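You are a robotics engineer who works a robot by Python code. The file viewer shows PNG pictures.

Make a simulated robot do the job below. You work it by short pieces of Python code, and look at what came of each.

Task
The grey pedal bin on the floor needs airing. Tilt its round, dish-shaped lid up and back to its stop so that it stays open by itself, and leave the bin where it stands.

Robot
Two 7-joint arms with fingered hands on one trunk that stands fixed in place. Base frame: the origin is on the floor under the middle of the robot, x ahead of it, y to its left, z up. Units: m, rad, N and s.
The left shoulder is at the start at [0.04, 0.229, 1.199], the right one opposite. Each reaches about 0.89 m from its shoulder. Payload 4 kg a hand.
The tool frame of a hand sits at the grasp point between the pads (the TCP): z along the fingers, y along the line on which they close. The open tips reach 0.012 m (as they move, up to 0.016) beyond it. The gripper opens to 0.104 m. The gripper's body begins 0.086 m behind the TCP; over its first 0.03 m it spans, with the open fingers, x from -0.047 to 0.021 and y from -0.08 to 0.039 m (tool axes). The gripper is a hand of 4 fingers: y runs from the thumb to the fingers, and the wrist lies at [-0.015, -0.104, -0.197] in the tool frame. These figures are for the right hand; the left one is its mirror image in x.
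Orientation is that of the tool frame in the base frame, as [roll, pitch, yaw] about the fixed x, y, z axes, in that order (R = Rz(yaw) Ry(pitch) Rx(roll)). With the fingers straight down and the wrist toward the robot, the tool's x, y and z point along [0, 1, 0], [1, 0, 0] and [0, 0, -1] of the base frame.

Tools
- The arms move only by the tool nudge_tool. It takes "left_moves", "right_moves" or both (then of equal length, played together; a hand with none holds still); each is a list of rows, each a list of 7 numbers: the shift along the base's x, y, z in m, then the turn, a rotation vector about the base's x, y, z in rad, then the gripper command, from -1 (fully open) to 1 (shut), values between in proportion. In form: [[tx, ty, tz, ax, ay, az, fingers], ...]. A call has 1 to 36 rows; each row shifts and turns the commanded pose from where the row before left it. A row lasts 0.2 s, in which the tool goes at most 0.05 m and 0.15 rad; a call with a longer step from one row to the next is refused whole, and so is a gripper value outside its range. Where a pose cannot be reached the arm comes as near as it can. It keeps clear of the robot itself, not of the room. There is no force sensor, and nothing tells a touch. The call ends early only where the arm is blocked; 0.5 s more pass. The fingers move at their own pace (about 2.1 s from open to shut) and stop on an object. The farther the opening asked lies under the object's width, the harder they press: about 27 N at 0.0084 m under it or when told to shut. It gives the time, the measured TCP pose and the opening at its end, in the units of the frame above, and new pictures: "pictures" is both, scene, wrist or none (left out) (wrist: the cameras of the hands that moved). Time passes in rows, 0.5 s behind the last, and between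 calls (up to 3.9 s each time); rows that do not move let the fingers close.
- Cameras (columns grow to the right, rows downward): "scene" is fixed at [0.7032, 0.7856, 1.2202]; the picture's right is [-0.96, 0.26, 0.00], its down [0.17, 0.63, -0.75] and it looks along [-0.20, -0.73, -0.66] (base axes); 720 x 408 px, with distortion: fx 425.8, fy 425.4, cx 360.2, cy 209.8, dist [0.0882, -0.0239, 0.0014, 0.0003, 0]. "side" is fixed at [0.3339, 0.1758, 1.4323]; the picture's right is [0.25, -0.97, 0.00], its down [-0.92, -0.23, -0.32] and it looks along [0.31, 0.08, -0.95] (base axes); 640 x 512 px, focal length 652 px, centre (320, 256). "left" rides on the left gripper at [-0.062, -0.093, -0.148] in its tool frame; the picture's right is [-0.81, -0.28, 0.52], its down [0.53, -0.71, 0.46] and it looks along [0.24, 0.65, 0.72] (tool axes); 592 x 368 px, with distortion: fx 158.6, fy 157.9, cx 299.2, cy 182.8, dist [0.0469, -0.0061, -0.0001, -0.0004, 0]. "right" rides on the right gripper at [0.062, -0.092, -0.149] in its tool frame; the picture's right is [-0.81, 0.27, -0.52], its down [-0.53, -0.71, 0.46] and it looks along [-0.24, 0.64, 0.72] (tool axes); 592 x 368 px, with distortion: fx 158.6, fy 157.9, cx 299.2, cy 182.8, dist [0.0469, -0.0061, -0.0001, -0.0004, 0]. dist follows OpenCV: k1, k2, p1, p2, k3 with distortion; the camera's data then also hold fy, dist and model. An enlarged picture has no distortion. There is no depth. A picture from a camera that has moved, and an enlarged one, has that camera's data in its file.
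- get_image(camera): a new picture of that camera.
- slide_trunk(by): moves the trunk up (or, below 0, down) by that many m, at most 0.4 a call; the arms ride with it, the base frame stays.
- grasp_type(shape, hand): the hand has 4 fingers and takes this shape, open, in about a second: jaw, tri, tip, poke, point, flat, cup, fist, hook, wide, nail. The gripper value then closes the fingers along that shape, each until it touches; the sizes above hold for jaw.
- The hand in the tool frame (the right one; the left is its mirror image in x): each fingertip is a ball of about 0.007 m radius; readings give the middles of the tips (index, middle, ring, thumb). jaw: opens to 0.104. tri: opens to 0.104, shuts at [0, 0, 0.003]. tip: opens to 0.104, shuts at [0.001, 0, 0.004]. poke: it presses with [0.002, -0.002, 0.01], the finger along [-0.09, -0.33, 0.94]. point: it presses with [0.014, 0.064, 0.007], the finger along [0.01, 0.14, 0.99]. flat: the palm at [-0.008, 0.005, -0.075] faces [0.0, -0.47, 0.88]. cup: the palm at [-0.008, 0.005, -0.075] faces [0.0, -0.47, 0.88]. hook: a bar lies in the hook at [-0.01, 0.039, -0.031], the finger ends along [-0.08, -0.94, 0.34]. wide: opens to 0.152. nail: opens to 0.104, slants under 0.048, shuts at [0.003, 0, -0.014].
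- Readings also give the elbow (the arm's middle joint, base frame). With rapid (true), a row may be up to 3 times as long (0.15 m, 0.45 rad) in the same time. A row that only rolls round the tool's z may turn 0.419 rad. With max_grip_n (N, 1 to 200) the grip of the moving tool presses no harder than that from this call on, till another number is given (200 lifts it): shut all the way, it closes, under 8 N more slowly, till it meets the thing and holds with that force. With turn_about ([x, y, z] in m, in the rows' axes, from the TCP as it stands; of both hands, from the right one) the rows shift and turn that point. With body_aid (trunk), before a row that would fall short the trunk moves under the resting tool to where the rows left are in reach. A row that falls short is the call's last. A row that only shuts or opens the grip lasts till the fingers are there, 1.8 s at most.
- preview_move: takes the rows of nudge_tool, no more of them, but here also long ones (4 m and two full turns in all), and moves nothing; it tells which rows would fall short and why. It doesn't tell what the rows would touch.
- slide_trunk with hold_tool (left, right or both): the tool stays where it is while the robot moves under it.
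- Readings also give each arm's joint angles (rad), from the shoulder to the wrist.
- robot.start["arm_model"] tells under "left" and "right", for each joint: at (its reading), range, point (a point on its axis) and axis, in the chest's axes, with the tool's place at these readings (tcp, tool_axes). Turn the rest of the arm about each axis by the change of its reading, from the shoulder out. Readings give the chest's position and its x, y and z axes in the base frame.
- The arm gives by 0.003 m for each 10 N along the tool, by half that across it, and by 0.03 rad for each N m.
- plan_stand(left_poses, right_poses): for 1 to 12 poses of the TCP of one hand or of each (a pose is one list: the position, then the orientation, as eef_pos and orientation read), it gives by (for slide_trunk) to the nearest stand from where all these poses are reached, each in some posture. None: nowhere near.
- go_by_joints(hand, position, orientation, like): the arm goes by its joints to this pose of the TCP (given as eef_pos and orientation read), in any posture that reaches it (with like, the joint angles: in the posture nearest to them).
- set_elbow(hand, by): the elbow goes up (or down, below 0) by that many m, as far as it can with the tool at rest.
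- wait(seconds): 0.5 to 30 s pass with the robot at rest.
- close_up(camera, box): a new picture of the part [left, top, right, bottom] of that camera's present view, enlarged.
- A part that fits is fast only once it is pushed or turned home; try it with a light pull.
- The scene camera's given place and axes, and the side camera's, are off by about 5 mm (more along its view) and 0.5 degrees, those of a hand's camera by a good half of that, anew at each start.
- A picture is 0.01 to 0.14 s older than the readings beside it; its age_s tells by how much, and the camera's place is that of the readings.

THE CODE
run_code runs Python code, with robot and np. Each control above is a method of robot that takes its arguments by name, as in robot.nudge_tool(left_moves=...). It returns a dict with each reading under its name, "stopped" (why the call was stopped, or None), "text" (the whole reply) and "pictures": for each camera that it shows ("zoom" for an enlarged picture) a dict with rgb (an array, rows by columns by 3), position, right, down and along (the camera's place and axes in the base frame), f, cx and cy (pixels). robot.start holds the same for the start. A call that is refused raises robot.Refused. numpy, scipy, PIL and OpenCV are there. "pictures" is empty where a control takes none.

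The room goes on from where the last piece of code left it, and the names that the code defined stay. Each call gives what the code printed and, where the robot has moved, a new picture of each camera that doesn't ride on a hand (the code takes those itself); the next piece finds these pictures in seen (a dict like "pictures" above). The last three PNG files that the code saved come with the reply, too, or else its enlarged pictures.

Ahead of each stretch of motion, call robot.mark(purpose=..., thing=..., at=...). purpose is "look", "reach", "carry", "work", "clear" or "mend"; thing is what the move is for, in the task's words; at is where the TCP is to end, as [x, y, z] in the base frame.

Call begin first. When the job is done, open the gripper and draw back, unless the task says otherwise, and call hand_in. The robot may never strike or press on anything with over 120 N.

Request:
begin()

```text
The code runs in /workdir/runs/start0.
time: 0.0
left_eef_pos: [0.4328, 0.4247, 0.7856]
left_orientation: [-3.141, -0.002, 1.57]
left_width: 0.1037
left_shape: jaw
left_fingertips: [[-0.0059, 0.0586, 0.004], [0.0108, 0.0591, 0.0052], [0.0273, 0.0598, 0.0], [0.0, -0.0593, 0.002]]
left_joint angles: [-0.326, 1.012, 0.051, 2.007, 0.7, -0.918, 0.431]
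left_elbow: [0.0124, 0.5222, 1.0182]
right_eef_pos: [0.3821, 0.0148, 0.8894]
right_orientation: [-3.139, 0.0, 1.572]
right_width: 0.1034
right_shape: jaw
right_fingertips: [[0.0069, 0.0579, 0.0026], [-0.011, 0.059, 0.0045], [-0.0277, 0.0595, 0.0006], [-0.0001, -0.0587, 0.0017]]
right_joint angles: [0.344, 0.044, -0.932, 2.258, -0.25, -2.021, 0.805]
right_elbow: [0.176, -0.2202, 0.8779]
trunk travel left (down, up): [-0.404, 0.103]
chest position: [0.0162, -0.0009, 1.1992]
chest axes: [[0.9999, 0.0, -0.0132], [0.0, 1.0, 0.0], [0.0132, 0.0, 0.9999]]
at 0 s; pictures: scene, side
```

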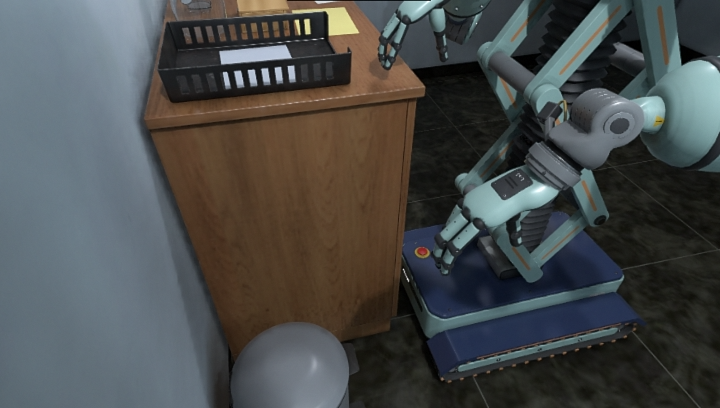

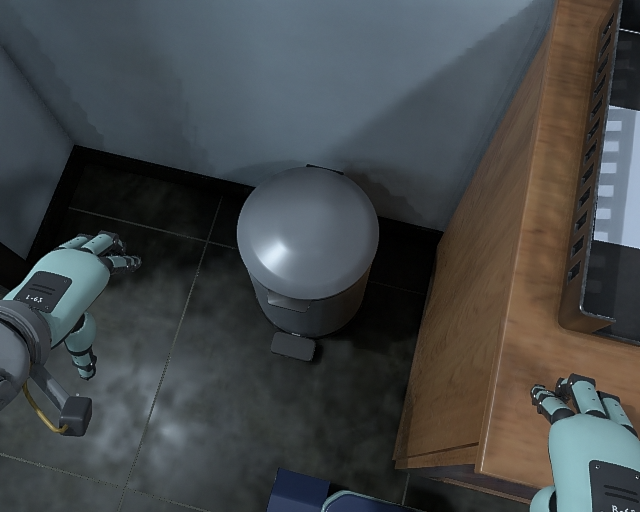

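```python
print(robot.start.keys())
for k,v in robot.start['pictures'].items(): print(k,{a:b for a,b in v.items() if a!='rgb'})
print(robot.start['arm_model'])
a=robot.close_up(camera='side',box=[210,150,410,375])
b=robot.close_up(camera='scene',box=[210,300,390,408])
for r in (a,b):
    print({k:v for k,v in r['pictures']['zoom'].items() if k!='rgb'}, r['pictures']['zoom']['rgb'].shape)
```

```text
dict_keys(['stopped', 'text', 'time', 'left_eef_pos', 'left_orientation', 'left_width', 'left_shape', 'left_fingertips', 'left_joint angles', 'left_elbow', 'right_eef_pos', 'right_orientation', 'right_width', 'right_shape', 'right_fingertips', 'right_joint angles', 'right_elbow', 'trunk travel left (down, up)', 'chest position', 'chest axes', 'pictures', 'arm_model'])
scene {'position': array([0.7032, 0.7856, 1.2202]), 'right': array([-0.9645,  0.2639,  0.    ]), 'down': array([ 0.1736,  0.6345, -0.7531]), 'along': array([-0.1988, -0.7264, -0.6579]), 'f': 425.8, 'cx': 360.2, 'cy': 209.8, 'fy': 425.4, 'dist': array([ 0.0882, -0.0239,  0.0014,  0.0003,  0.    ]), 'model': 'radial', 'age_s': 0.098}
right {'position': array([0.2903, 0.0778, 1.0372]), 'right': array([ 0.2748, -0.8121,  0.5147]), 'down': array([-0.7141, -0.5309, -0.4563]), 'along': array([ 0.6439, -0.2422, -0.7258]), 'f': 158.6, 'cx': 299.2, 'cy': 182.8, 'fy': 157.9, 'dist': array([ 0.0469, -0.0061, -0.0001, -0.0004,  0.    ]), 'model': 'radial', 'age_s': 0.113}
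left {'position': array([0.3401, 0.3641, 0.9329]), 'right': array([-0.2779, -0.8095, -0.5173]), 'down': array([-0.7136,  0.5345, -0.4529]), 'along': array([ 0.6431,  0.2432, -0.7262]), 'f': 158.6, 'cx': 299.2, 'cy': 182.8, 'fy': 157.9, 'dist': array([ 0.0469, -0.0061, -0.0001, -0.0004,  0.    ]), 'model': 'radial', 'age_s': 0.116}
side {'position': array([0.3339, 0.1758, 1.4323]), 'right': array([ 0.246 , -0.9693,  0.    ]), 'down': array([-0.9197, -0.2334, -0.3158]), 'along': array([ 0.3061,  0.0777, -0.9488]), 'f': 652.5, 'cx': 320.0, 'cy': 256.0, 'age_s': 0.11}
{'left': {'at': [-0.32585, 1.01264, 0.05096, 2.00783, 0.70058, -0.91804, 0.43179], 'range': [[-1.15192, 2.96706], [-0.40143, 2.56563], [-2.56563, 2.56563], [0.03491, 2.51327], [-2.86234, 2.86234], [-2.00713, 2.00713], [-3.00197, 3.00197]], 'point': [[0.0241, 0.1579, 0.0007], [0.0241, 0.2288, 0.0007], [0.0073, 0.3165, -0.0514], [-0.0027, 0.5219, -0.181], [0.1003, 0.5119, -0.2011], [0.3024, 0.4401, -0.207], [0.3366, 0.4401, -0.2501]], 'axis': [[0.0, -1.0, 0.0], [0.9515, 0.0, -0.3076], [0.1629, -0.8483, 0.5039], [-0.212, -0.5289, -0.8218], [-0.942, 0.3346, 0.0277], [-0.3299, -0.9071, -0.2614], [-0.6217, 0.0004, 0.7833]], 'slides': [False, False, False, False, False, False, False], 'tcp': [0.4117, 0.4251, -0.4016], 'tool_axes': [[0.0023, 1.0, 0.0013], [0.9997, -0.0023, 0.0251], [0.0251, 0.0012, -0.9997]]}, 'right': {'at': [0.344, 0.04294, -0.9327, 2.25881, -0.24923, -2.02161, 0.80529], 'range': [[-1.15192, 2.96706], [-0.40143, 2.56563], [-2.56563, 2.56563], [0.03491, 2.51327], [-2.86234, 2.86234], [-2.00713, 2.00713], [-3.00197, 3.00197]], 'point': [[0.0241, -0.158, 0.0007], [0.0241, -0.229, 0.0007], [0.0602, -0.2334, -0.0961], [0.1618, -0.2193, -0.3164], [0.2031, -0.1395, -0.2613], [0.25, -0.0006, -0.1046], [0.2842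, -0.0005, -0.1477]], 'axis': [[0.0, -1.0, 0.0], [-0.9369, 0.0, -0.3497], [0.3494, -0.0428, -0.936], [0.7436, -0.5951, 0.3048], [0.2185, 0.6472, 0.7304], [0.5648, -0.6942, 0.4462], [0.6211, 0.0016, -0.7837]], 'slides': [False, False, False, False, False, False, False], 'tcp': [0.3592, 0.0148, -0.2992], 'tool_axes': [[0.0005, 1.0, 0.0025], [0.9997, -0.0006, 0.0244], [0.0244, 0.0024, -0.9997]]}}
{'position': array([0.3339, 0.1758, 1.4323]), 'right': array([ 0.246 , -0.9693,  0.    ]), 'down': array([-0.9197, -0.2334, -0.3158]), 'along': array([ 0.3061,  0.0777, -0.9488]), 'f': 1484.8, 'cx': 342.8, 'cy': 241.2, 'age_s': 0.11} (512, 640, 3)
{'position': array([0.7032, 0.7856, 1.2202]), 'right': array([-0.9645,  0.2639,  0.    ]), 'down': array([ 0.1736,  0.6345, -0.7531]), 'along': array([-0.1988, -0.7264, -0.6579]), 'f': 1659.2, 'cx': 590.7, 'cy': -346.6, 'age_s': 0.098} (411, 720, 3)
at 0 s; pictures: 002_zoom.png, 003_zoom.png
```

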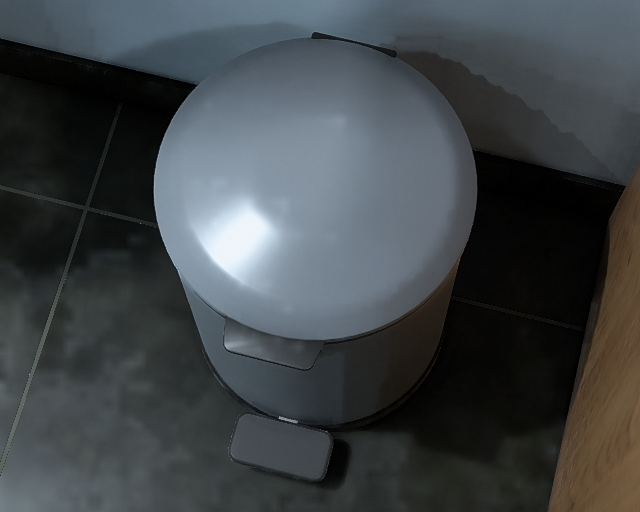

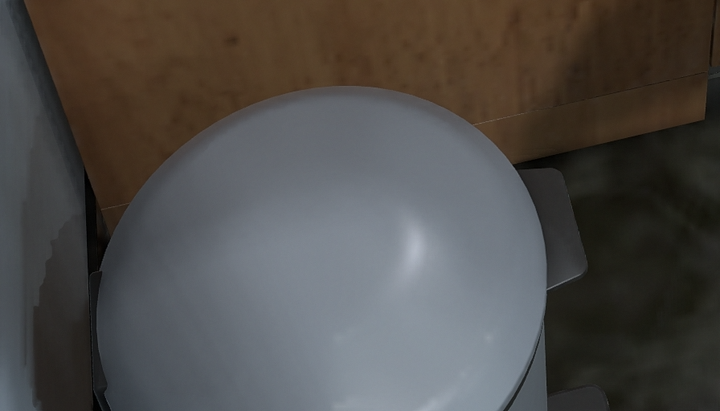

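```python
from PIL import Image
import cv2
Z={}
Z['side0']=a['pictures']['zoom']; Z['scene0']=b['pictures']['zoom']
def save(p,name,g=0.6,s=1):
    im=(255*(p['rgb']/255.)**g).astype(np.uint8)
    if s!=1: im=cv2.resize(im,None,fx=s,fy=s,interpolation=cv2.INTER_CUBIC)
    Image.fromarray(im).save(name)
Z['side_tab']=robot.close_up(camera='side',box=[245,275,352,365])['pictures']['zoom']
Z['scene_tab']=robot.close_up(camera='scene',box=[280,335,400,408])['pictures']['zoom']
Z['left0']=robot.get_image(camera='left')['pictures']['left']
save(Z['side_tab'],'a.png');save(Z['scene_tab'],'b.png');save(Z['left0'],'c.png',s=2)
```

```text
at 0 s; pictures: a.png, b.png, c.png
```

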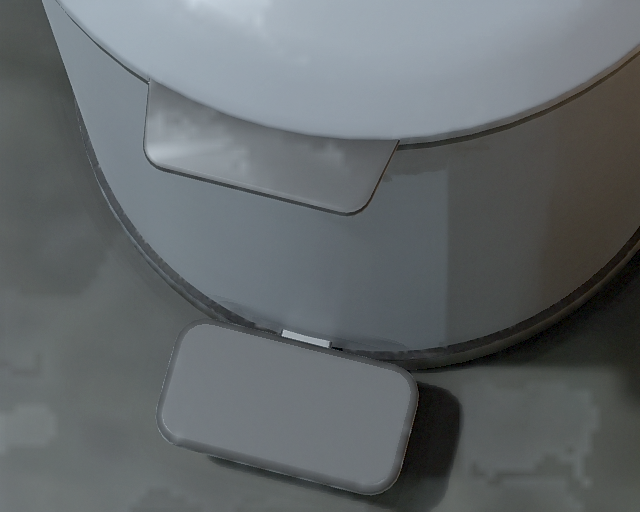

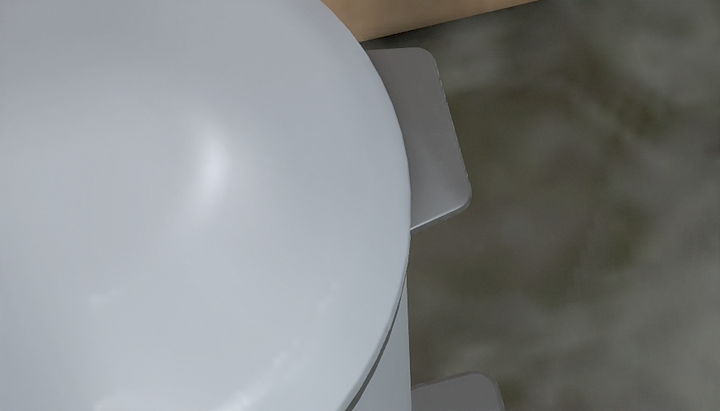

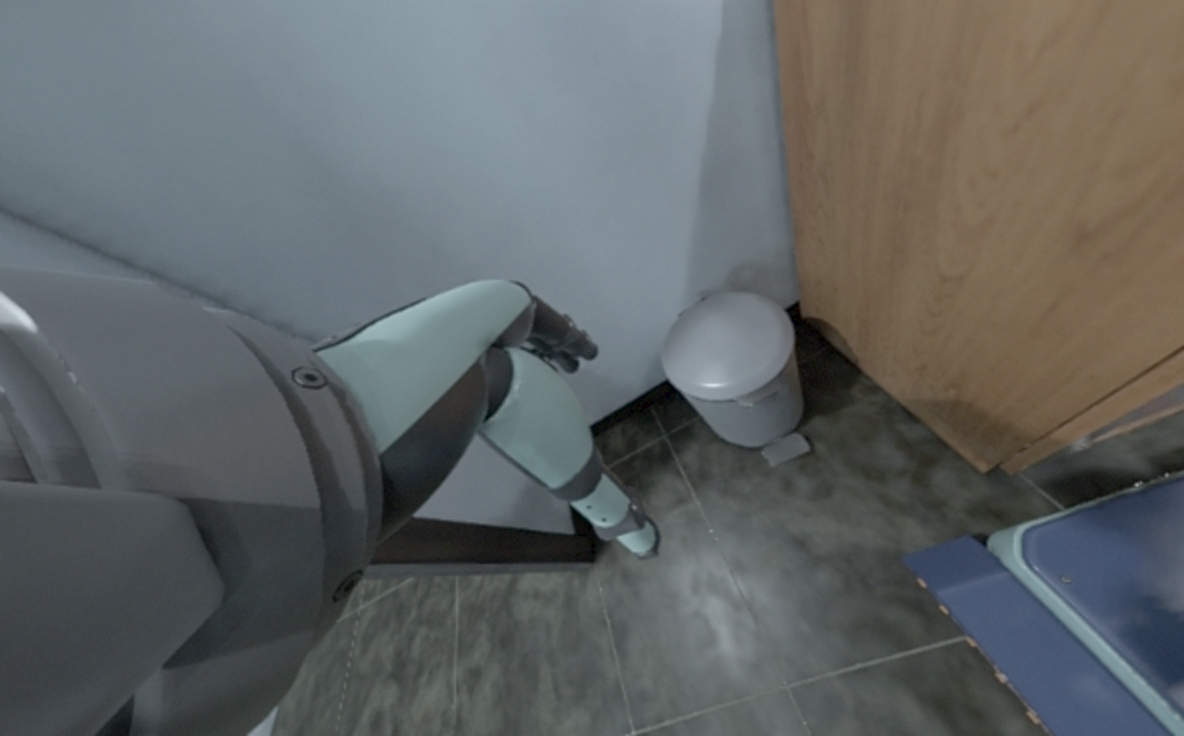

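```python
Z['left_z']=robot.close_up(camera='left',box=[315,130,425,240])['pictures']['zoom']
Z['side_h']=robot.close_up(camera='side',box=[270,140,380,228])['pictures']['zoom']
Z['scene_h']=robot.close_up(camera='scene',box=[190,340,310,408])['pictures']['zoom']
save(Z['left_z'],'a.png',s=2);save(Z['side_h'],'b.png');save(Z['scene_h'],'c.png')
for k in Z: print(k,Z[k]['rgb'].shape,{a:b for a,b in Z[k].items() if a in('f','cx','cy','dist')})
```

```text
side0 (512, 640, 3) {'f': 1484.8, 'cx': 342.8, 'cy': 241.2}
scene0 (411, 720, 3) {'f': 1659.2, 'cx': 590.7, 'cy': -346.6}
side_tab (512, 640, 3) {'f': 3711.9, 'cx': 442.3, 'cy': -108.1}
scene_tab (411, 720, 3) {'f': 2479.3, 'cx': 476.1, 'cy': -721.7}
left0 (368, 592, 3) {'f': 158.6, 'cx': 299.2, 'cy': 182.8, 'dist': array([ 0.0469, -0.0061, -0.0001, -0.0004,  0.    ])}
left_z (373, 592, 3) {'f': 538.8, 'cx': 60.7, 'cy': 179.1}
side_h (512, 640, 3) {'f': 3796.2, 'cx': 290.9, 'cy': 674.9}
scene_h (411, 720, 3) {'f': 2607.5, 'cx': 1021.5, 'cy': -780.3}
at 0 s; pictures: a.png, b.png, c.png
```

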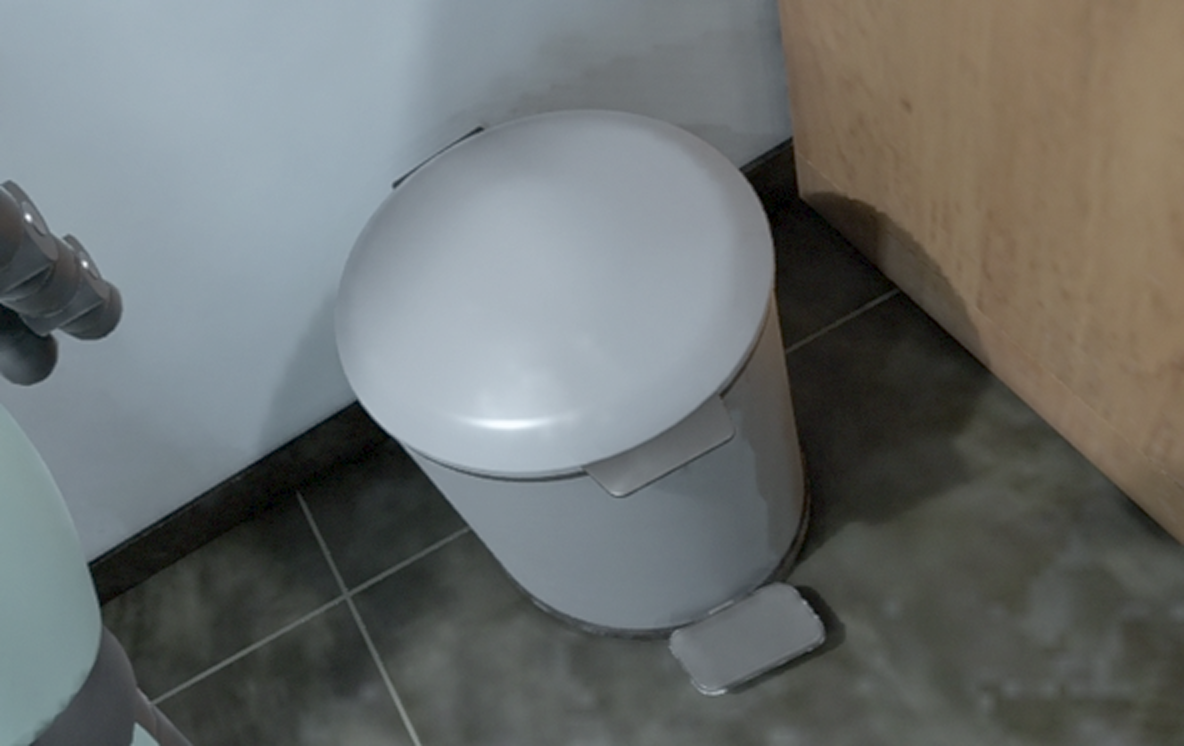

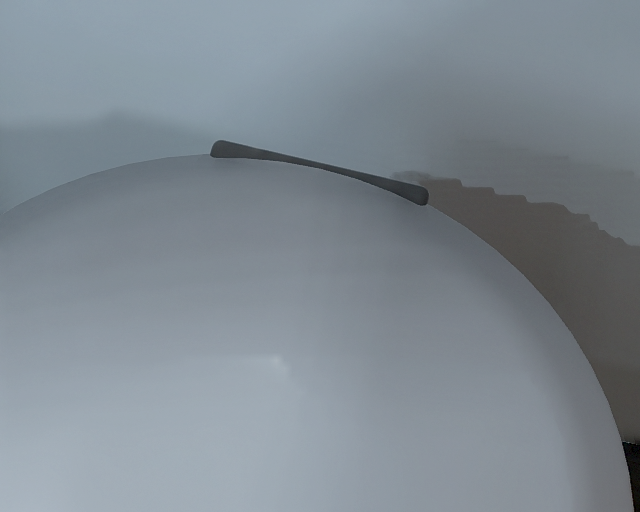

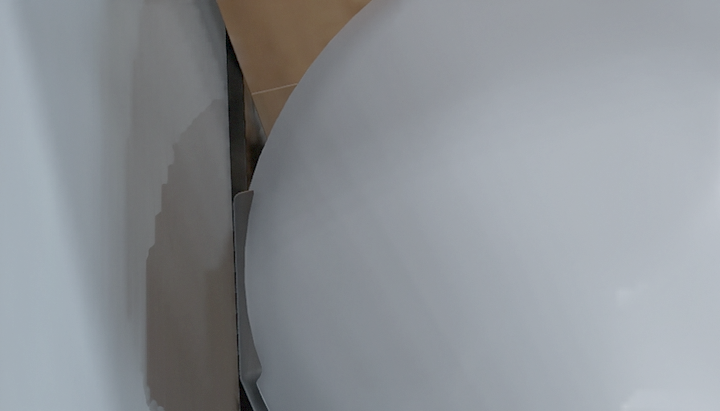

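```python
def ray(p,u,v):
    if 'dist' in p:
        K=np.array([[p['f'],0,p['cx']],[0,p.get('fy',p['f']),p['cy']],[0,0,1]])
        x,y=cv2.undistortPoints(np.array([[[u,v]]],float),K,np.array(p['dist']))[0,0]
    else: x,y=(u-p['cx'])/p['f'],(v-p['cy'])/p['f']
    d=x*np.array(p['right'])+y*np.array(p['down'])+np.array(p['along'])
    return np.array(p['position']),d/np.linalg.norm(d)
def tri(*obs):
    A=np.zeros((3,3));B=np.zeros(3);rs=[ray(*o) for o in obs]
    for o,d in rs:
        M=np.eye(3)-np.outer(d,d);A+=M;B+=M@o
    X=np.linalg.solve(A,B)
    return X.round(4),[round(float(np.linalg.norm(np.cross(X-o,d))),4) for o,d in rs]
def onz(p,u,v,z):
    o,d=ray(p,u,v);return o+d*(z-o[2])/d[2]
def proj(p,X):
    X=np.atleast_2d(X)-p['position'];c=np.stack([X@p['right'],X@p['down'],X@p['along']],1)
    if 'dist' in p:
        K=np.array([[p['f'],0,p['cx']],[0,p.get('fy',p['f']),p['cy']],[0,0,1]])
        return cv2.projectPoints(c,np.zeros(3),np.zeros(3),K,np.array(p['dist']))[0][:,0]
    return np.stack([p['cx']+p['f']*c[:,0]/c[:,2],p['cy']+p['f']*c[:,1]/c[:,2]],1)
print('tab y+',tri((Z['side_tab'],141,165),(Z['scene_tab'],474,205),(Z['left_z'],618/2,499/2)))
print('tab y-',tri((Z['side_tab'],359,218),(Z['scene_tab'],432,47),(Z['left_z'],738/2,433/2)))
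print('root y+',tri((Z['side_tab'],150,79),(Z['scene_tab'],410,231),(Z['left_z'],584/2,468/2)))
print('root y-',tri((Z['side_tab'],399,140),(Z['left_z'],719/2,394/2)))
print('h y+',tri((Z['side_h'],215,140),(Z['scene_h'],239,378),(Z['left_z'],392/2,183/2)))
print('h y-',tri((Z['side_h'],430,189),(Z['scene_h'],233,193),(Z['left_z'],481/2,126/2)))
print('pedal y+ front',tri((Z['side_tab'],150,445),(Z['left_z'],703/2,700/2)))
print('pedal y- front',tri((Z['side_tab'],393,502),(Z['left_z'],833/2,640/2)))
S=robot.start['pictures']['side']
for uv in [(75,145),(250,187),(440,231),(395,467),(440,243),(80,163),(240,200),(28,262),(280,468),(0,245)]: print(uv,onz(S,*uv,0).round(3))
```

```text
tab y+ (array([0.5793, 0.3307, 0.3483]), [0.0018, 0.0006, 0.0017])
tab y- (array([0.5786, 0.2635, 0.3506]), [0.0013, 0.0007, 0.0016])
root y+ (array([0.6048, 0.3352, 0.3486]), [0.001, 0.0005, 0.0005])
root y- (array([0.6035, 0.2577, 0.3508]), [0.0, 0.0])
h y+ (array([0.8482, 0.3299, 0.3558]), [0.0015, 0.0012, 0.0005])
h y- (array([0.848 , 0.2613, 0.3548]), [0.0006, 0.0006, 0.0003])
pedal y+ front (array([0.5457, 0.3441, 0.0379]), [0.0025, 0.0025])
pedal y- front (array([0.5464, 0.249 , 0.034 ]), [0.0006, 0.0006])
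(75, 145) [0.926 0.946 0.   ]
(250, 187) [0.924 0.499 0.   ]
(440, 231) [0.925 0.036 0.   ]
(395, 467) [0.384 0.027 0.   ]
(440, 243) [0.896 0.03  0.   ]
(80, 163) [ 0.883  0.917 -0.   ]
(240, 200) [0.885 0.512 0.   ]
(28, 262) [0.616 0.942 0.   ]
(280, 468) [0.323 0.259 0.   ]
(0, 245) [0.639 1.021 0.   ]
at 0 s; pictures: none, as the robot has not moved
```

```python
pts=[(153,190),(176,268),(225,317),(300,340),(370,332),(440,290),(477,190),(455,115),(400,60),(312,38),(240,56),(180,110)]
P=np.array([onz(Z['side0'],u,v,0.352) for u,v in pts])
A=np.c_[2*P[:,:2],np.ones(len(P))];s=np.linalg.lstsq(A,(P[:,:2]**2).sum(1),rcond=None)[0]
c=s[:2];R=np.sqrt(s[2]+c@c);print(c,R,(np.linalg.norm(P[:,:2]-c,axis=1)-R).round(4))
def draw(p,curves,name,s=1,g=.6):
    im=(255*(p['rgb']/255.)**g).astype(np.uint8)
    im=cv2.resize(im,None,fx=s,fy=s,interpolation=cv2.INTER_CUBIC)
    for C in curves:
        for u,v in proj(p,C):
            if abs(u)<1e4 and abs(v)<1e4: cv2.circle(im,(int(round((u+.5)*s)),int(round((v+.5)*s))),1,(255,0,0),-1)
    Image.fromarray(im).save(name)
t=np.linspace(0,2*np.pi,90)
rim=np.c_[c[0]+R*np.cos(t),c[1]+R*np.sin(t),0*t+.352]
bot=np.c_[c[0]+R*np.cos(t),c[1]+R*np.sin(t),0*t]
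draw(Z['left_z'],[rim,bot],'a.png',2);draw(Z['scene0'],[rim,bot],'b.png')
save(robot.start['pictures']['side'],'c.png',s=2)
```

```text
[0.7218172  0.29609275] 0.12561889617864624 [ 0.0005  0.0001  0.0004 -0.001  -0.0006  0.0018 -0.0003 -0.0011  0.0003
  0.0005  0.0003 -0.0009]
at 0 s; pictures: a.png, b.png, c.png
```

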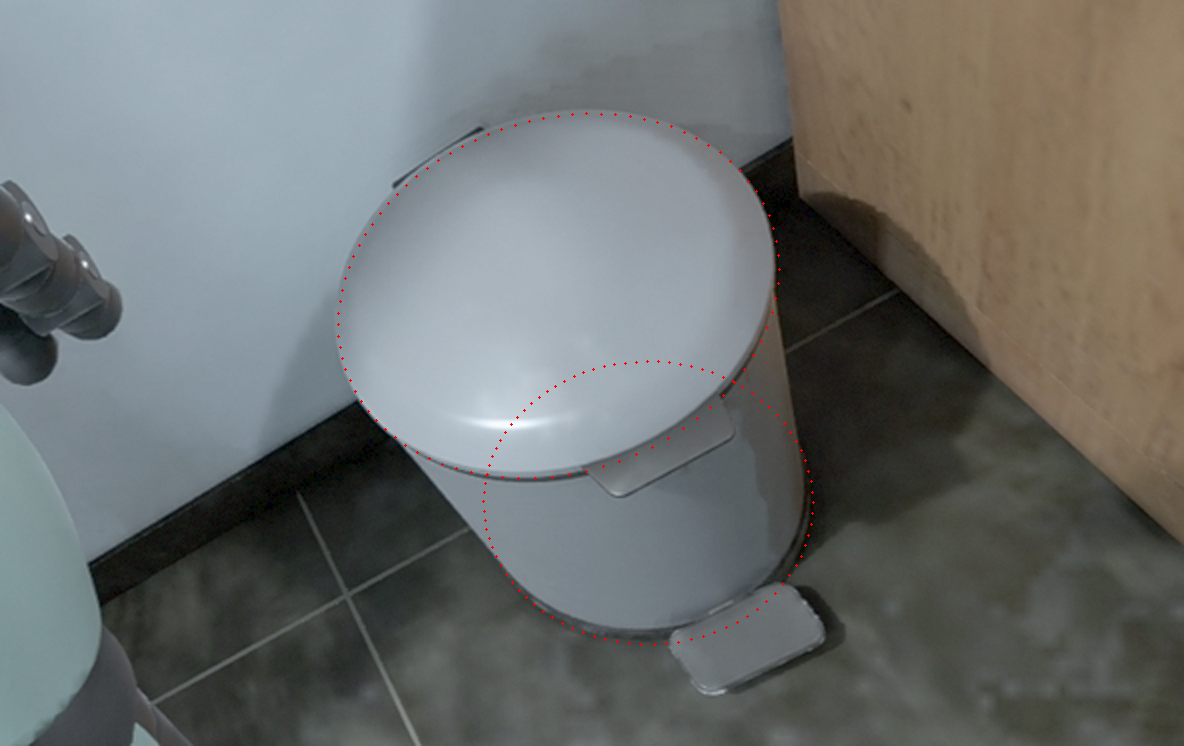

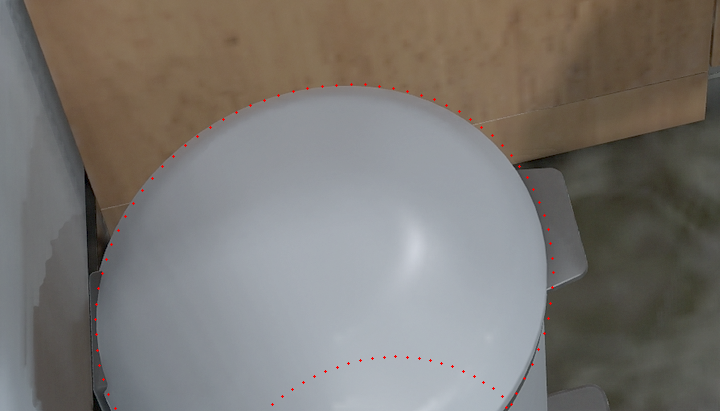

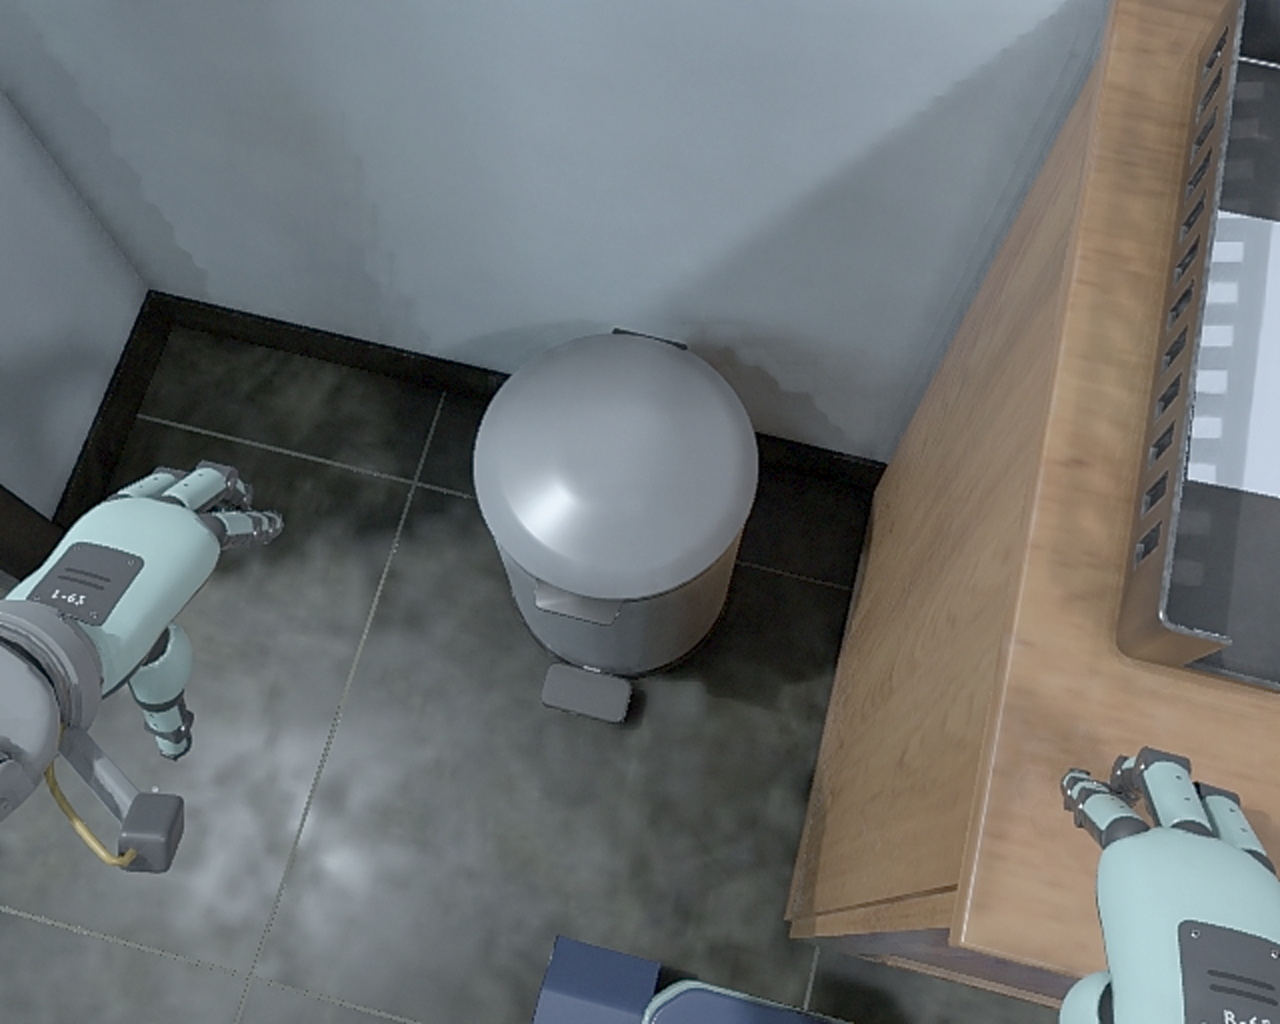

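```python
SC=robot.start['pictures']['scene']; L0=Z['left0']
print('cab top front corner',tri((S,476,472),(SC,425,88)))
print('cab top back corner',tri((S,557,0),(S,557,0.1),(SC,144,119)))
print('baseboard top by cabinet',tri((S,443,232),(Z['left_z'],792/2,137/2)))
print('baseboard foot by cabinet',tri((S,437,245),(Z['left_z'],798/2,196/2)))
print('tile cross',tri((S,208,241),(Z['left_z'],346/2,594/2)))
from scipy.spatial.transform import Rotation as Rot
R0=Rot.from_euler('xyz',robot.start['left_orientation'])
tip=np.array([0.011,0.106,-0.02])
def pose(tipw,pitch,yaw=0):
    Rr=Rot.from_rotvec([0,0,yaw])*Rot.from_rotvec([0,-np.radians(pitch),0])*Rot.from_euler('xyz',[np.pi,0,np.pi/2])
    return list(np.array(tipw)-Rr.apply(tip))+list(Rr.as_euler('xyz'))
H=np.array([0.843,0.296,0.352])
for pit in (0,10,20):
    ps=[pose([0.56,0.296,0.33],pit),pose([0.59,0.296,0.33],pit)]+[pose(H+0.25*np.array([-np.cos(th),0,np.sin(th)]),pit) for th in np.radians([30,60,80,100])]
    print(pit,robot.plan_stand(left_poses=ps)['text'])
print(robot.preview_move(right_moves=[[0,0,0.05,0,0,0,-1]]*7)['text'])
```

```text
cab top front corner (array([0.3676, 0.0462, 0.8416]), [0.0002, 0.0002])
cab top back corner (array([0.8815, 0.0434, 0.8399]), [0.0033, 0.0034, 0.0067])
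baseboard top by cabinet (array([0.8876, 0.0366, 0.0865]), [0.0012, 0.0012])
baseboard foot by cabinet (array([ 0.8901,  0.035 , -0.0044]), [0.0008, 0.0008])
tile cross (array([0.7653, 0.5536, 0.0077]), [0.0004, 0.0004])
0 by: None
10 by: -0.4
20 by: -0.4
right hand would fall short: row 1, 2, 3, 4, 5, 6, 7 (row 1: the arm would meet the robot's body; short by 0.038 m and 0.0 rad; another posture of the arm reaches the last pose; with body_aid the robot looks for a place from which the rows are in reach)
right fingertips at the last pose, as now bent (base frame): [[0.44, 0.021, 1.237], [0.441, 0.004, 1.236], [0.441, -0.013, 1.24], [0.323, 0.015, 1.238]]
at 0 s; pictures: scene, side
```

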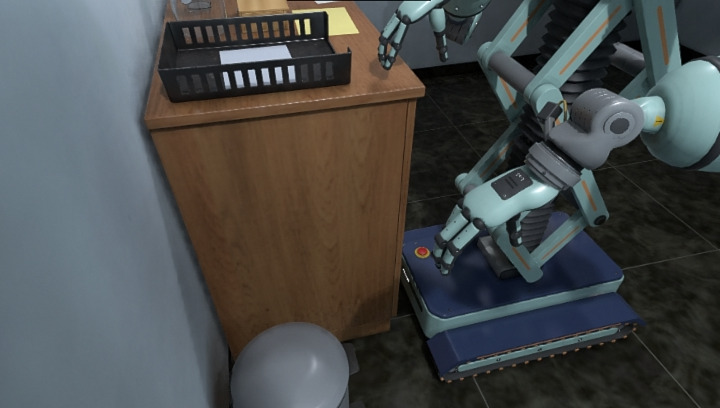

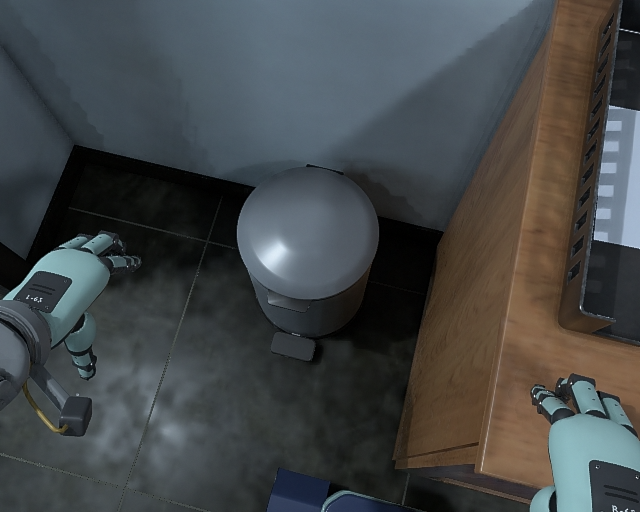

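```python
from scipy.optimize import least_squares
AM=robot.start['arm_model']
CH=np.array(robot.start['chest position']);CA=np.array(robot.start['chest axes']).T
def fk(hand,q,dz=0):
    m=AM[hand];Rr=np.eye(3);t=np.zeros(3);pts=[]
    for i in range(7):
        p=np.array(m['point'][i]);ax=np.array(m['axis'][i]);ax=ax/np.linalg.norm(ax)
        pts.append(Rr@p+t)
        Ri=Rot.from_rotvec(ax*(q[i]-m['at'][i])).as_matrix()
        t=Rr@(p-Ri@p)+t;Rr=Rr@Ri
    T=np.array(m['tool_axes']).T
    o=CH+[0,0,dz]
    return CA@(Rr@np.array(m['tcp'])+t)+o,CA@Rr@T,np.array([CA@p+o for p in pts])
for h in('left','right'):
    p,Rm,pts=fk(h,AM[h]['at']);print(p.round(4),Rot.from_matrix(Rm).as_euler('xyz').round(3));print(pts.round(3))
def ik(hand,ps,dz,q0):
    Rt=Rot.from_euler('xyz',ps[3:]);rg=np.array(AM[hand]['range'])
    def f(q):
        p,Rm,_=fk(hand,q,dz)
        return np.r_[p-ps[:3],0.3*(Rot.from_matrix(Rm)*Rt.inv()).as_rotvec(),0.002*(q-q0)]
    r=least_squares(f,np.clip(q0,rg[:,0]+1e-3,rg[:,1]-1e-3),bounds=(rg[:,0],rg[:,1]))
    return r.x,np.linalg.norm(r.fun[:6])
for dz in(-.2,-.3,-.4):
  for pit in (0,15):
    q=np.array(AM['left']['at'])
    ps=[pose([0.56,0.296,0.33],pit),pose([0.59,0.296,0.33],pit)]+[pose(H+0.25*np.array([-np.cos(th),0,np.sin(th)]),pit) for th in np.radians([30,60,80,100])]
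    print(dz,pit)
    for p_ in ps:
        q,e=ik('left',np.array(p_),dz,q);print('  ',q.round(2),round(e,4),fk('left',q,dz)[2][[3,5]].round(2).tolist())
```

```text
[0.4226 0.4242 0.7922] [ 3.130e+00 -1.000e-03  1.568e+00]
[[0.04  0.157 1.2  ]
 [0.04  0.228 1.2  ]
 [0.023 0.316 1.148]
 [0.011 0.521 1.018]
 [0.114 0.511 0.997]
 [0.316 0.439 0.988]
 [0.349 0.439 0.945]]
[0.3714 0.0139 0.8953] [ 3.13e+00 -2.00e-03  1.57e+00]
[[ 4.000e-02 -1.590e-01  1.200e+00]
 [ 4.000e-02 -2.300e-01  1.200e+00]
 [ 7.500e-02 -2.340e-01  1.102e+00]
 [ 1.740e-01 -2.200e-01  8.810e-01]
 [ 2.160e-01 -1.400e-01  9.350e-01]
 [ 2.650e-01 -2.000e-03  1.091e+00]
 [ 2.980e-01 -1.000e-03  1.048e+00]]
-0.2 0
   [ 0.03  0.32 -0.29  1.16  0.17 -0.48  0.27] 0.0 [[0.08, 0.33, 0.67], [0.35, 0.3, 0.51]]
   [ 0.13  0.3  -0.32  1.05  0.2  -0.47  0.25] 0.0 [[0.11, 0.32, 0.67], [0.38, 0.3, 0.51]]
   [ 0.12  0.42 -0.27  1.55  0.26 -0.93  0.3 ] 0.0 [[0.11, 0.36, 0.69], [0.42, 0.3, 0.65]]
   [ 0.41  0.4  -0.29  1.44  0.34 -1.11  0.23] 0.0 [[0.2, 0.35, 0.72], [0.51, 0.3, 0.75]]
   [ 0.69  0.31 -0.32  1.08  0.36 -1.06  0.14] 0.0 [[0.27, 0.32, 0.76], [0.59, 0.3, 0.78]]
   [ 1.14  0.13 -0.3   0.19  0.41 -0.66 -0.12] 0.0134 [[0.36, 0.26, 0.88], [0.66, 0.3, 0.78]]
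-0.2 15
   [ 0.02  0.2  -0.16  0.91  0.26 -0.01 -0.  ] 0.0001 [[0.08, 0.29, 0.66], [0.31, 0.3, 0.45]]
   [ 0.13  0.2  -0.21  0.78  0.27  0.02  0.02] 0.0 [[0.11, 0.29, 0.67], [0.34, 0.3, 0.45]]
   [-0.01  0.24 -0.08  1.46  0.17 -0.53  0.09] 0.0 [[0.07, 0.31, 0.66], [0.38, 0.3, 0.59]]
   [ 0.25  0.25 -0.1   1.44  0.2  -0.77  0.09] 0.0 [[0.15, 0.31, 0.68], [0.47, 0.3, 0.69]]
   [ 0.52  0.22 -0.13  1.14  0.23 -0.73  0.03] 0.0 [[0.23, 0.3, 0.72], [0.55, 0.3, 0.71]]
   [ 1.03  0.12 -0.1   0.2   0.4  -0.33 -0.29] 0.0024 [[0.35, 0.27, 0.85], [0.63, 0.3, 0.72]]
-0.3 0
   [-0.06  0.46 -0.3   1.6   0.19 -0.79  0.4 ] 0.0 [[0.05, 0.37, 0.59], [0.35, 0.3, 0.51]]
   [ 0.03  0.44 -0.32  1.51  0.22 -0.79  0.37] 0.0 [[0.08, 0.37, 0.59], [0.38, 0.3, 0.51]]
   [ 0.16  0.54 -0.27  1.82  0.34 -1.19  0.39] 0.0 [[0.12, 0.4, 0.61], [0.42, 0.3, 0.65]]
   [ 0.51  0.48 -0.3   1.63  0.42 -1.36  0.3 ] 0.0 [[0.22, 0.38, 0.64], [0.51, 0.3, 0.75]]
   [ 0.78  0.38 -0.35  1.27  0.42 -1.3   0.2 ] 0.0 [[0.29, 0.35, 0.69], [0.59, 0.3, 0.78]]
   [ 1.13  0.21 -0.38  0.55  0.42 -1.    0.01] 0.0001 [[0.36, 0.29, 0.78], [0.68, 0.3, 0.78]]
-0.3 15
   [-0.16  0.28 -0.12  1.46  0.07 -0.38  0.24] 0.0 [[0.02, 0.32, 0.57], [0.31, 0.3, 0.45]]
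   [-0.07  0.28 -0.15  1.38  0.08 -0.38  0.23] 0.0 [[0.05, 0.32, 0.57], [0.34, 0.3, 0.45]]
   [-0.02  0.37 -0.12  1.79  0.17 -0.83  0.25] 0.0 [[0.06, 0.35, 0.58], [0.38, 0.3, 0.59]]
   [ 0.31  0.36 -0.15  1.69  0.24 -1.04  0.21] 0.0 [[0.17, 0.35, 0.6], [0.47, 0.3, 0.69]]
   [ 0.57  0.31 -0.19  1.38  0.27 -1.    0.15] 0.0 [[0.24, 0.33, 0.64], [0.55, 0.3, 0.71]]
   [ 0.88  0.22 -0.23  0.83  0.3  -0.78  0.02] 0.0 [[0.32, 0.3, 0.71], [0.64, 0.3, 0.71]]
-0.4 0
   [-0.05  0.6  -0.29  1.91  0.27 -1.06  0.48] 0.0 [[0.05, 0.41, 0.51], [0.35, 0.3, 0.51]]
   [ 0.04  0.57 -0.31  1.82  0.29 -1.06  0.45] 0.0 [[0.08, 0.41, 0.51], [0.38, 0.3, 0.51]]
   [ 0.29  0.63 -0.27  2.    0.46 -1.45  0.46] 0.0 [[0.15, 0.42, 0.54], [0.42, 0.3, 0.65]]
   [ 0.68  0.53 -0.32  1.73  0.52 -1.58  0.35] 0.0 [[0.25, 0.4, 0.58], [0.51, 0.3, 0.75]]
   [ 0.93  0.43 -0.38  1.35  0.49 -1.49  0.24] 0.0 [[0.31, 0.36, 0.63], [0.59, 0.3, 0.78]]
   [ 1.22  0.26 -0.43  0.71  0.47 -1.21  0.07] 0.0001 [[0.37, 0.31, 0.71], [0.68, 0.3, 0.78]]
-0.4 15
   [-0.21  0.43 -0.16  1.83  0.06 -0.67  0.41] 0.0 [[0.0, 0.37, 0.48], [0.31, 0.3, 0.45]]
   [-0.12  0.42 -0.18  1.76  0.08 -0.68  0.39] 0.0 [[0.03, 0.36, 0.48], [0.34, 0.3, 0.45]]
   [ 0.06  0.52 -0.15  2.03  0.24 -1.1   0.39] 0.0 [[0.09, 0.39, 0.5], [0.38, 0.3, 0.59]]
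   [ 0.45  0.48 -0.21  1.84  0.34 -1.28  0.31] 0.0 [[0.2, 0.38, 0.54], [0.47, 0.3, 0.69]]
   [ 0.71  0.4  -0.26  1.51  0.35 -1.22  0.23] 0.0 [[0.27, 0.36, 0.58], [0.55, 0.3, 0.71]]
   [ 0.97  0.29 -0.31  1.01  0.35 -1.01  0.11] 0.0 [[0.33, 0.32, 0.63], [0.64, 0.3, 0.71]]
at 0 s; pictures: none, as the robot has not moved
```

```python
Z['right0']=robot.get_image(camera='right')['pictures']['right']
save(Z['right0'],'a.png',s=2);save(SC,'b.png',s=2)
for pit in (0,15):
    ps=[pose([0.56,0.296,0.33],pit),pose([0.59,0.296,0.33],pit)]+[pose(H+0.25*np.array([-np.cos(th),0,np.sin(th)]),pit) for th in np.radians([30,60,80,90,100])]
    print(pit,[robot.plan_stand(left_poses=[p_])['by'] for p_ in ps])
for d in ([-0.13,-0.2,0],[-0.14,-0.3,0],[-0.14,-0.38,-0.03]):
    print(d,robot.preview_move(right_moves=[list(np.array(d)/8)+[0,0,0,-1]]*8)['text'])
```

```text
0 [-0.3, -0.3, -0.2, -0.3, -0.4, -0.4, None]
15 [-0.3, -0.4, -0.2, -0.3, -0.4, -0.4, -0.4]
[-0.13, -0.2, 0] right hand would fall short: row 4, 5, 6, 7, 8 (row 4: joint 4, 6 at its end (1 is at the shoulder); short by 0.026 m and 0.0 rad; the last pose is in reach with the trunk moved by -0.35 m; with body_aid the robot looks for a place from which the rows are in reach)
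right fingertips at the last pose, as now bent (base frame): [[0.31, -0.179, 0.887], [0.311, -0.196, 0.886], [0.311, -0.213, 0.89], [0.193, -0.185, 0.888]]
[-0.14, -0.3, 0] right hand would fall short: row 3, 4, 5, 6, 7, 8 (row 3: joint 4, 6 at its end (1 is at the shoulder); short by 0.023 m and 0.0 rad; the last pose is in reach with the trunk moved by -0.35 m; with body_aid the robot looks for a place from which the rows are in reach)
right fingertips at the last pose, as now bent (base frame): [[0.3, -0.279, 0.887], [0.301, -0.296, 0.886], [0.301, -0.313, 0.89], [0.183, -0.285, 0.888]]
[-0.14, -0.38, -0.03] right hand would fall short: row 3, 4, 5, 6, 7, 8 (row 3: joint 4 at its end (1 is at the shoulder); short by 0.042 m and 0.0 rad; the last pose is in reach with the trunk moved by 0.05 m; with body_aid the robot looks for a place from which the rows are in reach)
right fingertips at the last pose, as now bent (base frame): [[0.3, -0.359, 0.857], [0.301, -0.376, 0.856], [0.301, -0.393, 0.859], [0.183, -0.365, 0.858]]
at 0 s; pictures: scene, side, a.png, b.png
```

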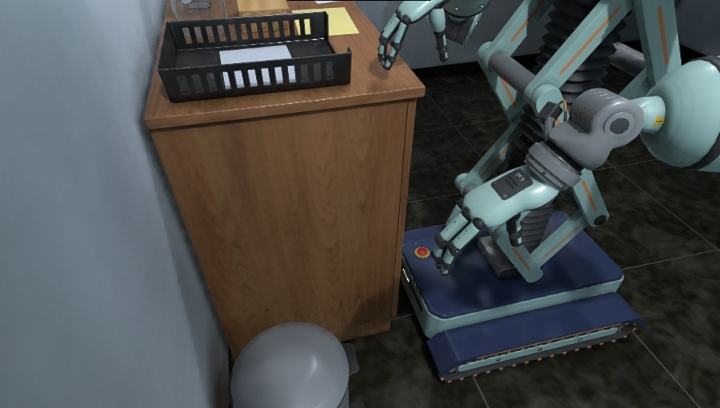

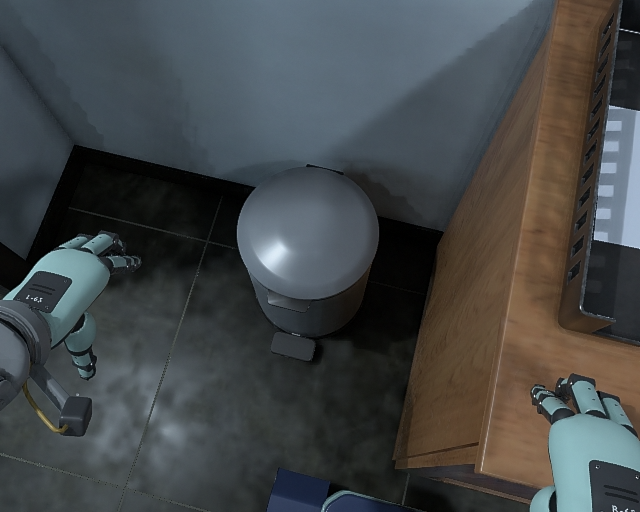

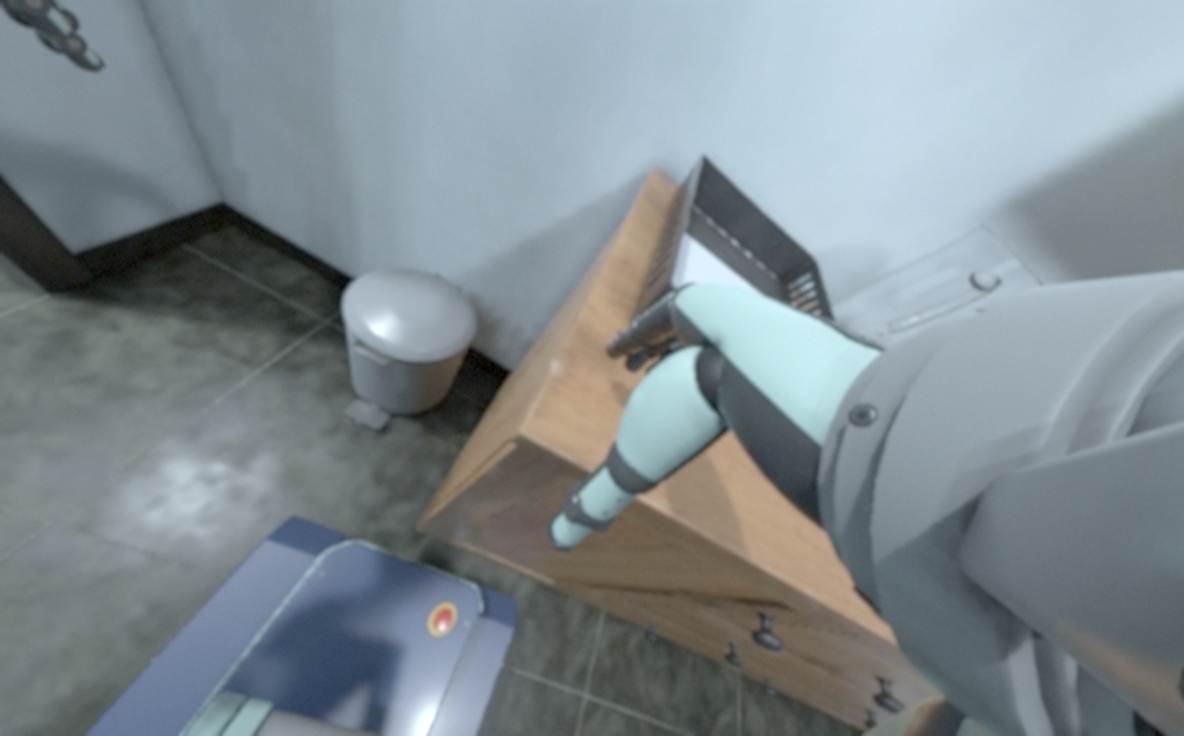

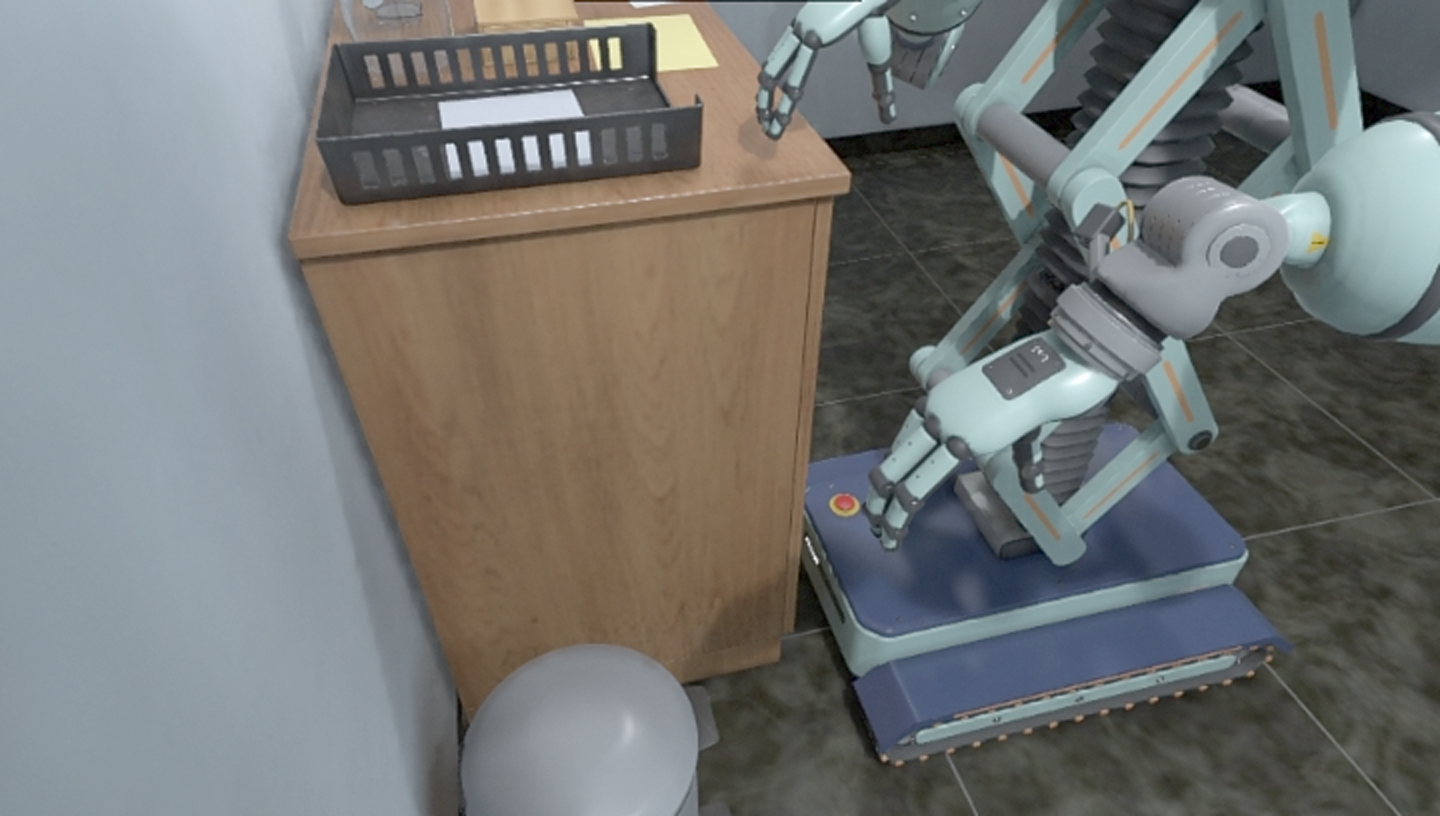

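```python
def tryH(d,pit,yaw=0,up=0.36):
    rv=(Rot.from_rotvec([0,0,np.radians(yaw)])*Rot.from_rotvec([0,-np.radians(pit),0])).as_rotvec()
    n=8
    rows=[list(np.array(d)/n)+list(rv/n)+[-1]]*n+[[0,0,up/9,0,0,0,-1]]*9
    r=robot.preview_move(right_moves=rows)
    print(d,pit,yaw,r['text'].split('\n')[0][:230])
    return r
for d,pit,yaw in [([0.03,0,0.04],30,0),([0.05,-0.05,0.05],30,0),([0.08,0,0.06],45,0),([0.08,-0.08,0.08],45,0),([0.1,-0.05,0.1],60,0),([0.1,-0.1,0.1],60,20),([0.05,0,0.06],45,30)]:
    r=tryH(d,pit,yaw)
print(r.keys())
```

```text
[0.03, 0, 0.04] 30 0 right hand would fall short: row 14, 15, 16, 17 (row 14: the arm would meet the robot's body; short by 0.041 m and 0.0 rad; another posture of the arm reaches the last pose; with body_aid the robot looks for a place from which the
[0.05, -0.05, 0.05] 30 0 right hand would fall short: row 14, 15, 16, 17 (row 14: the arm would meet the robot's body; short by 0.034 m and 0.0 rad; another posture of the arm reaches the last pose; with body_aid the robot looks for a place from which the
[0.08, 0, 0.06] 45 0 right hand would fall short: row 17 (row 17: the arm would meet the robot's body; short by 0.015 m and 0.0 rad; another posture of the arm reaches the last pose; with body_aid the robot looks for a place from which the rows are in
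[0.08, -0.08, 0.08] 45 0 right hand would fall short: row 11, 12, 13, 14 (row 11: joint 4 at its end (1 is at the shoulder); short by 0.02 m and 0.0 rad; another posture of the arm reaches the last pose; with body_aid the robot looks for a place from whic
[0.1, -0.05, 0.1] 60 0 every row is in reach
[0.1, -0.1, 0.1] 60 20 right hand would fall short: row 11, 12, 13, 14, 15, 16, 17 (row 11: joint 4 at its end (1 is at the shoulder); short by 0.021 m and 0.0 rad; another posture of the arm reaches the last pose; with body_aid the robot looks for a pl
[0.05, 0, 0.06] 45 30 right hand would fall short: row 11, 12, 13, 14, 15, 16, 17 (row 11: joint 4 at its end (1 is at the shoulder); short by 0.028 m and 0.0 rad; another posture of the arm reaches the last pose; with body_aid the robot looks for a pl
dict_keys(['stopped', 'text', 'right hand would fall short', 'right fingertips at the last pose, as now bent (base frame)', 'pictures'])
at 0 s; pictures: scene, side
```

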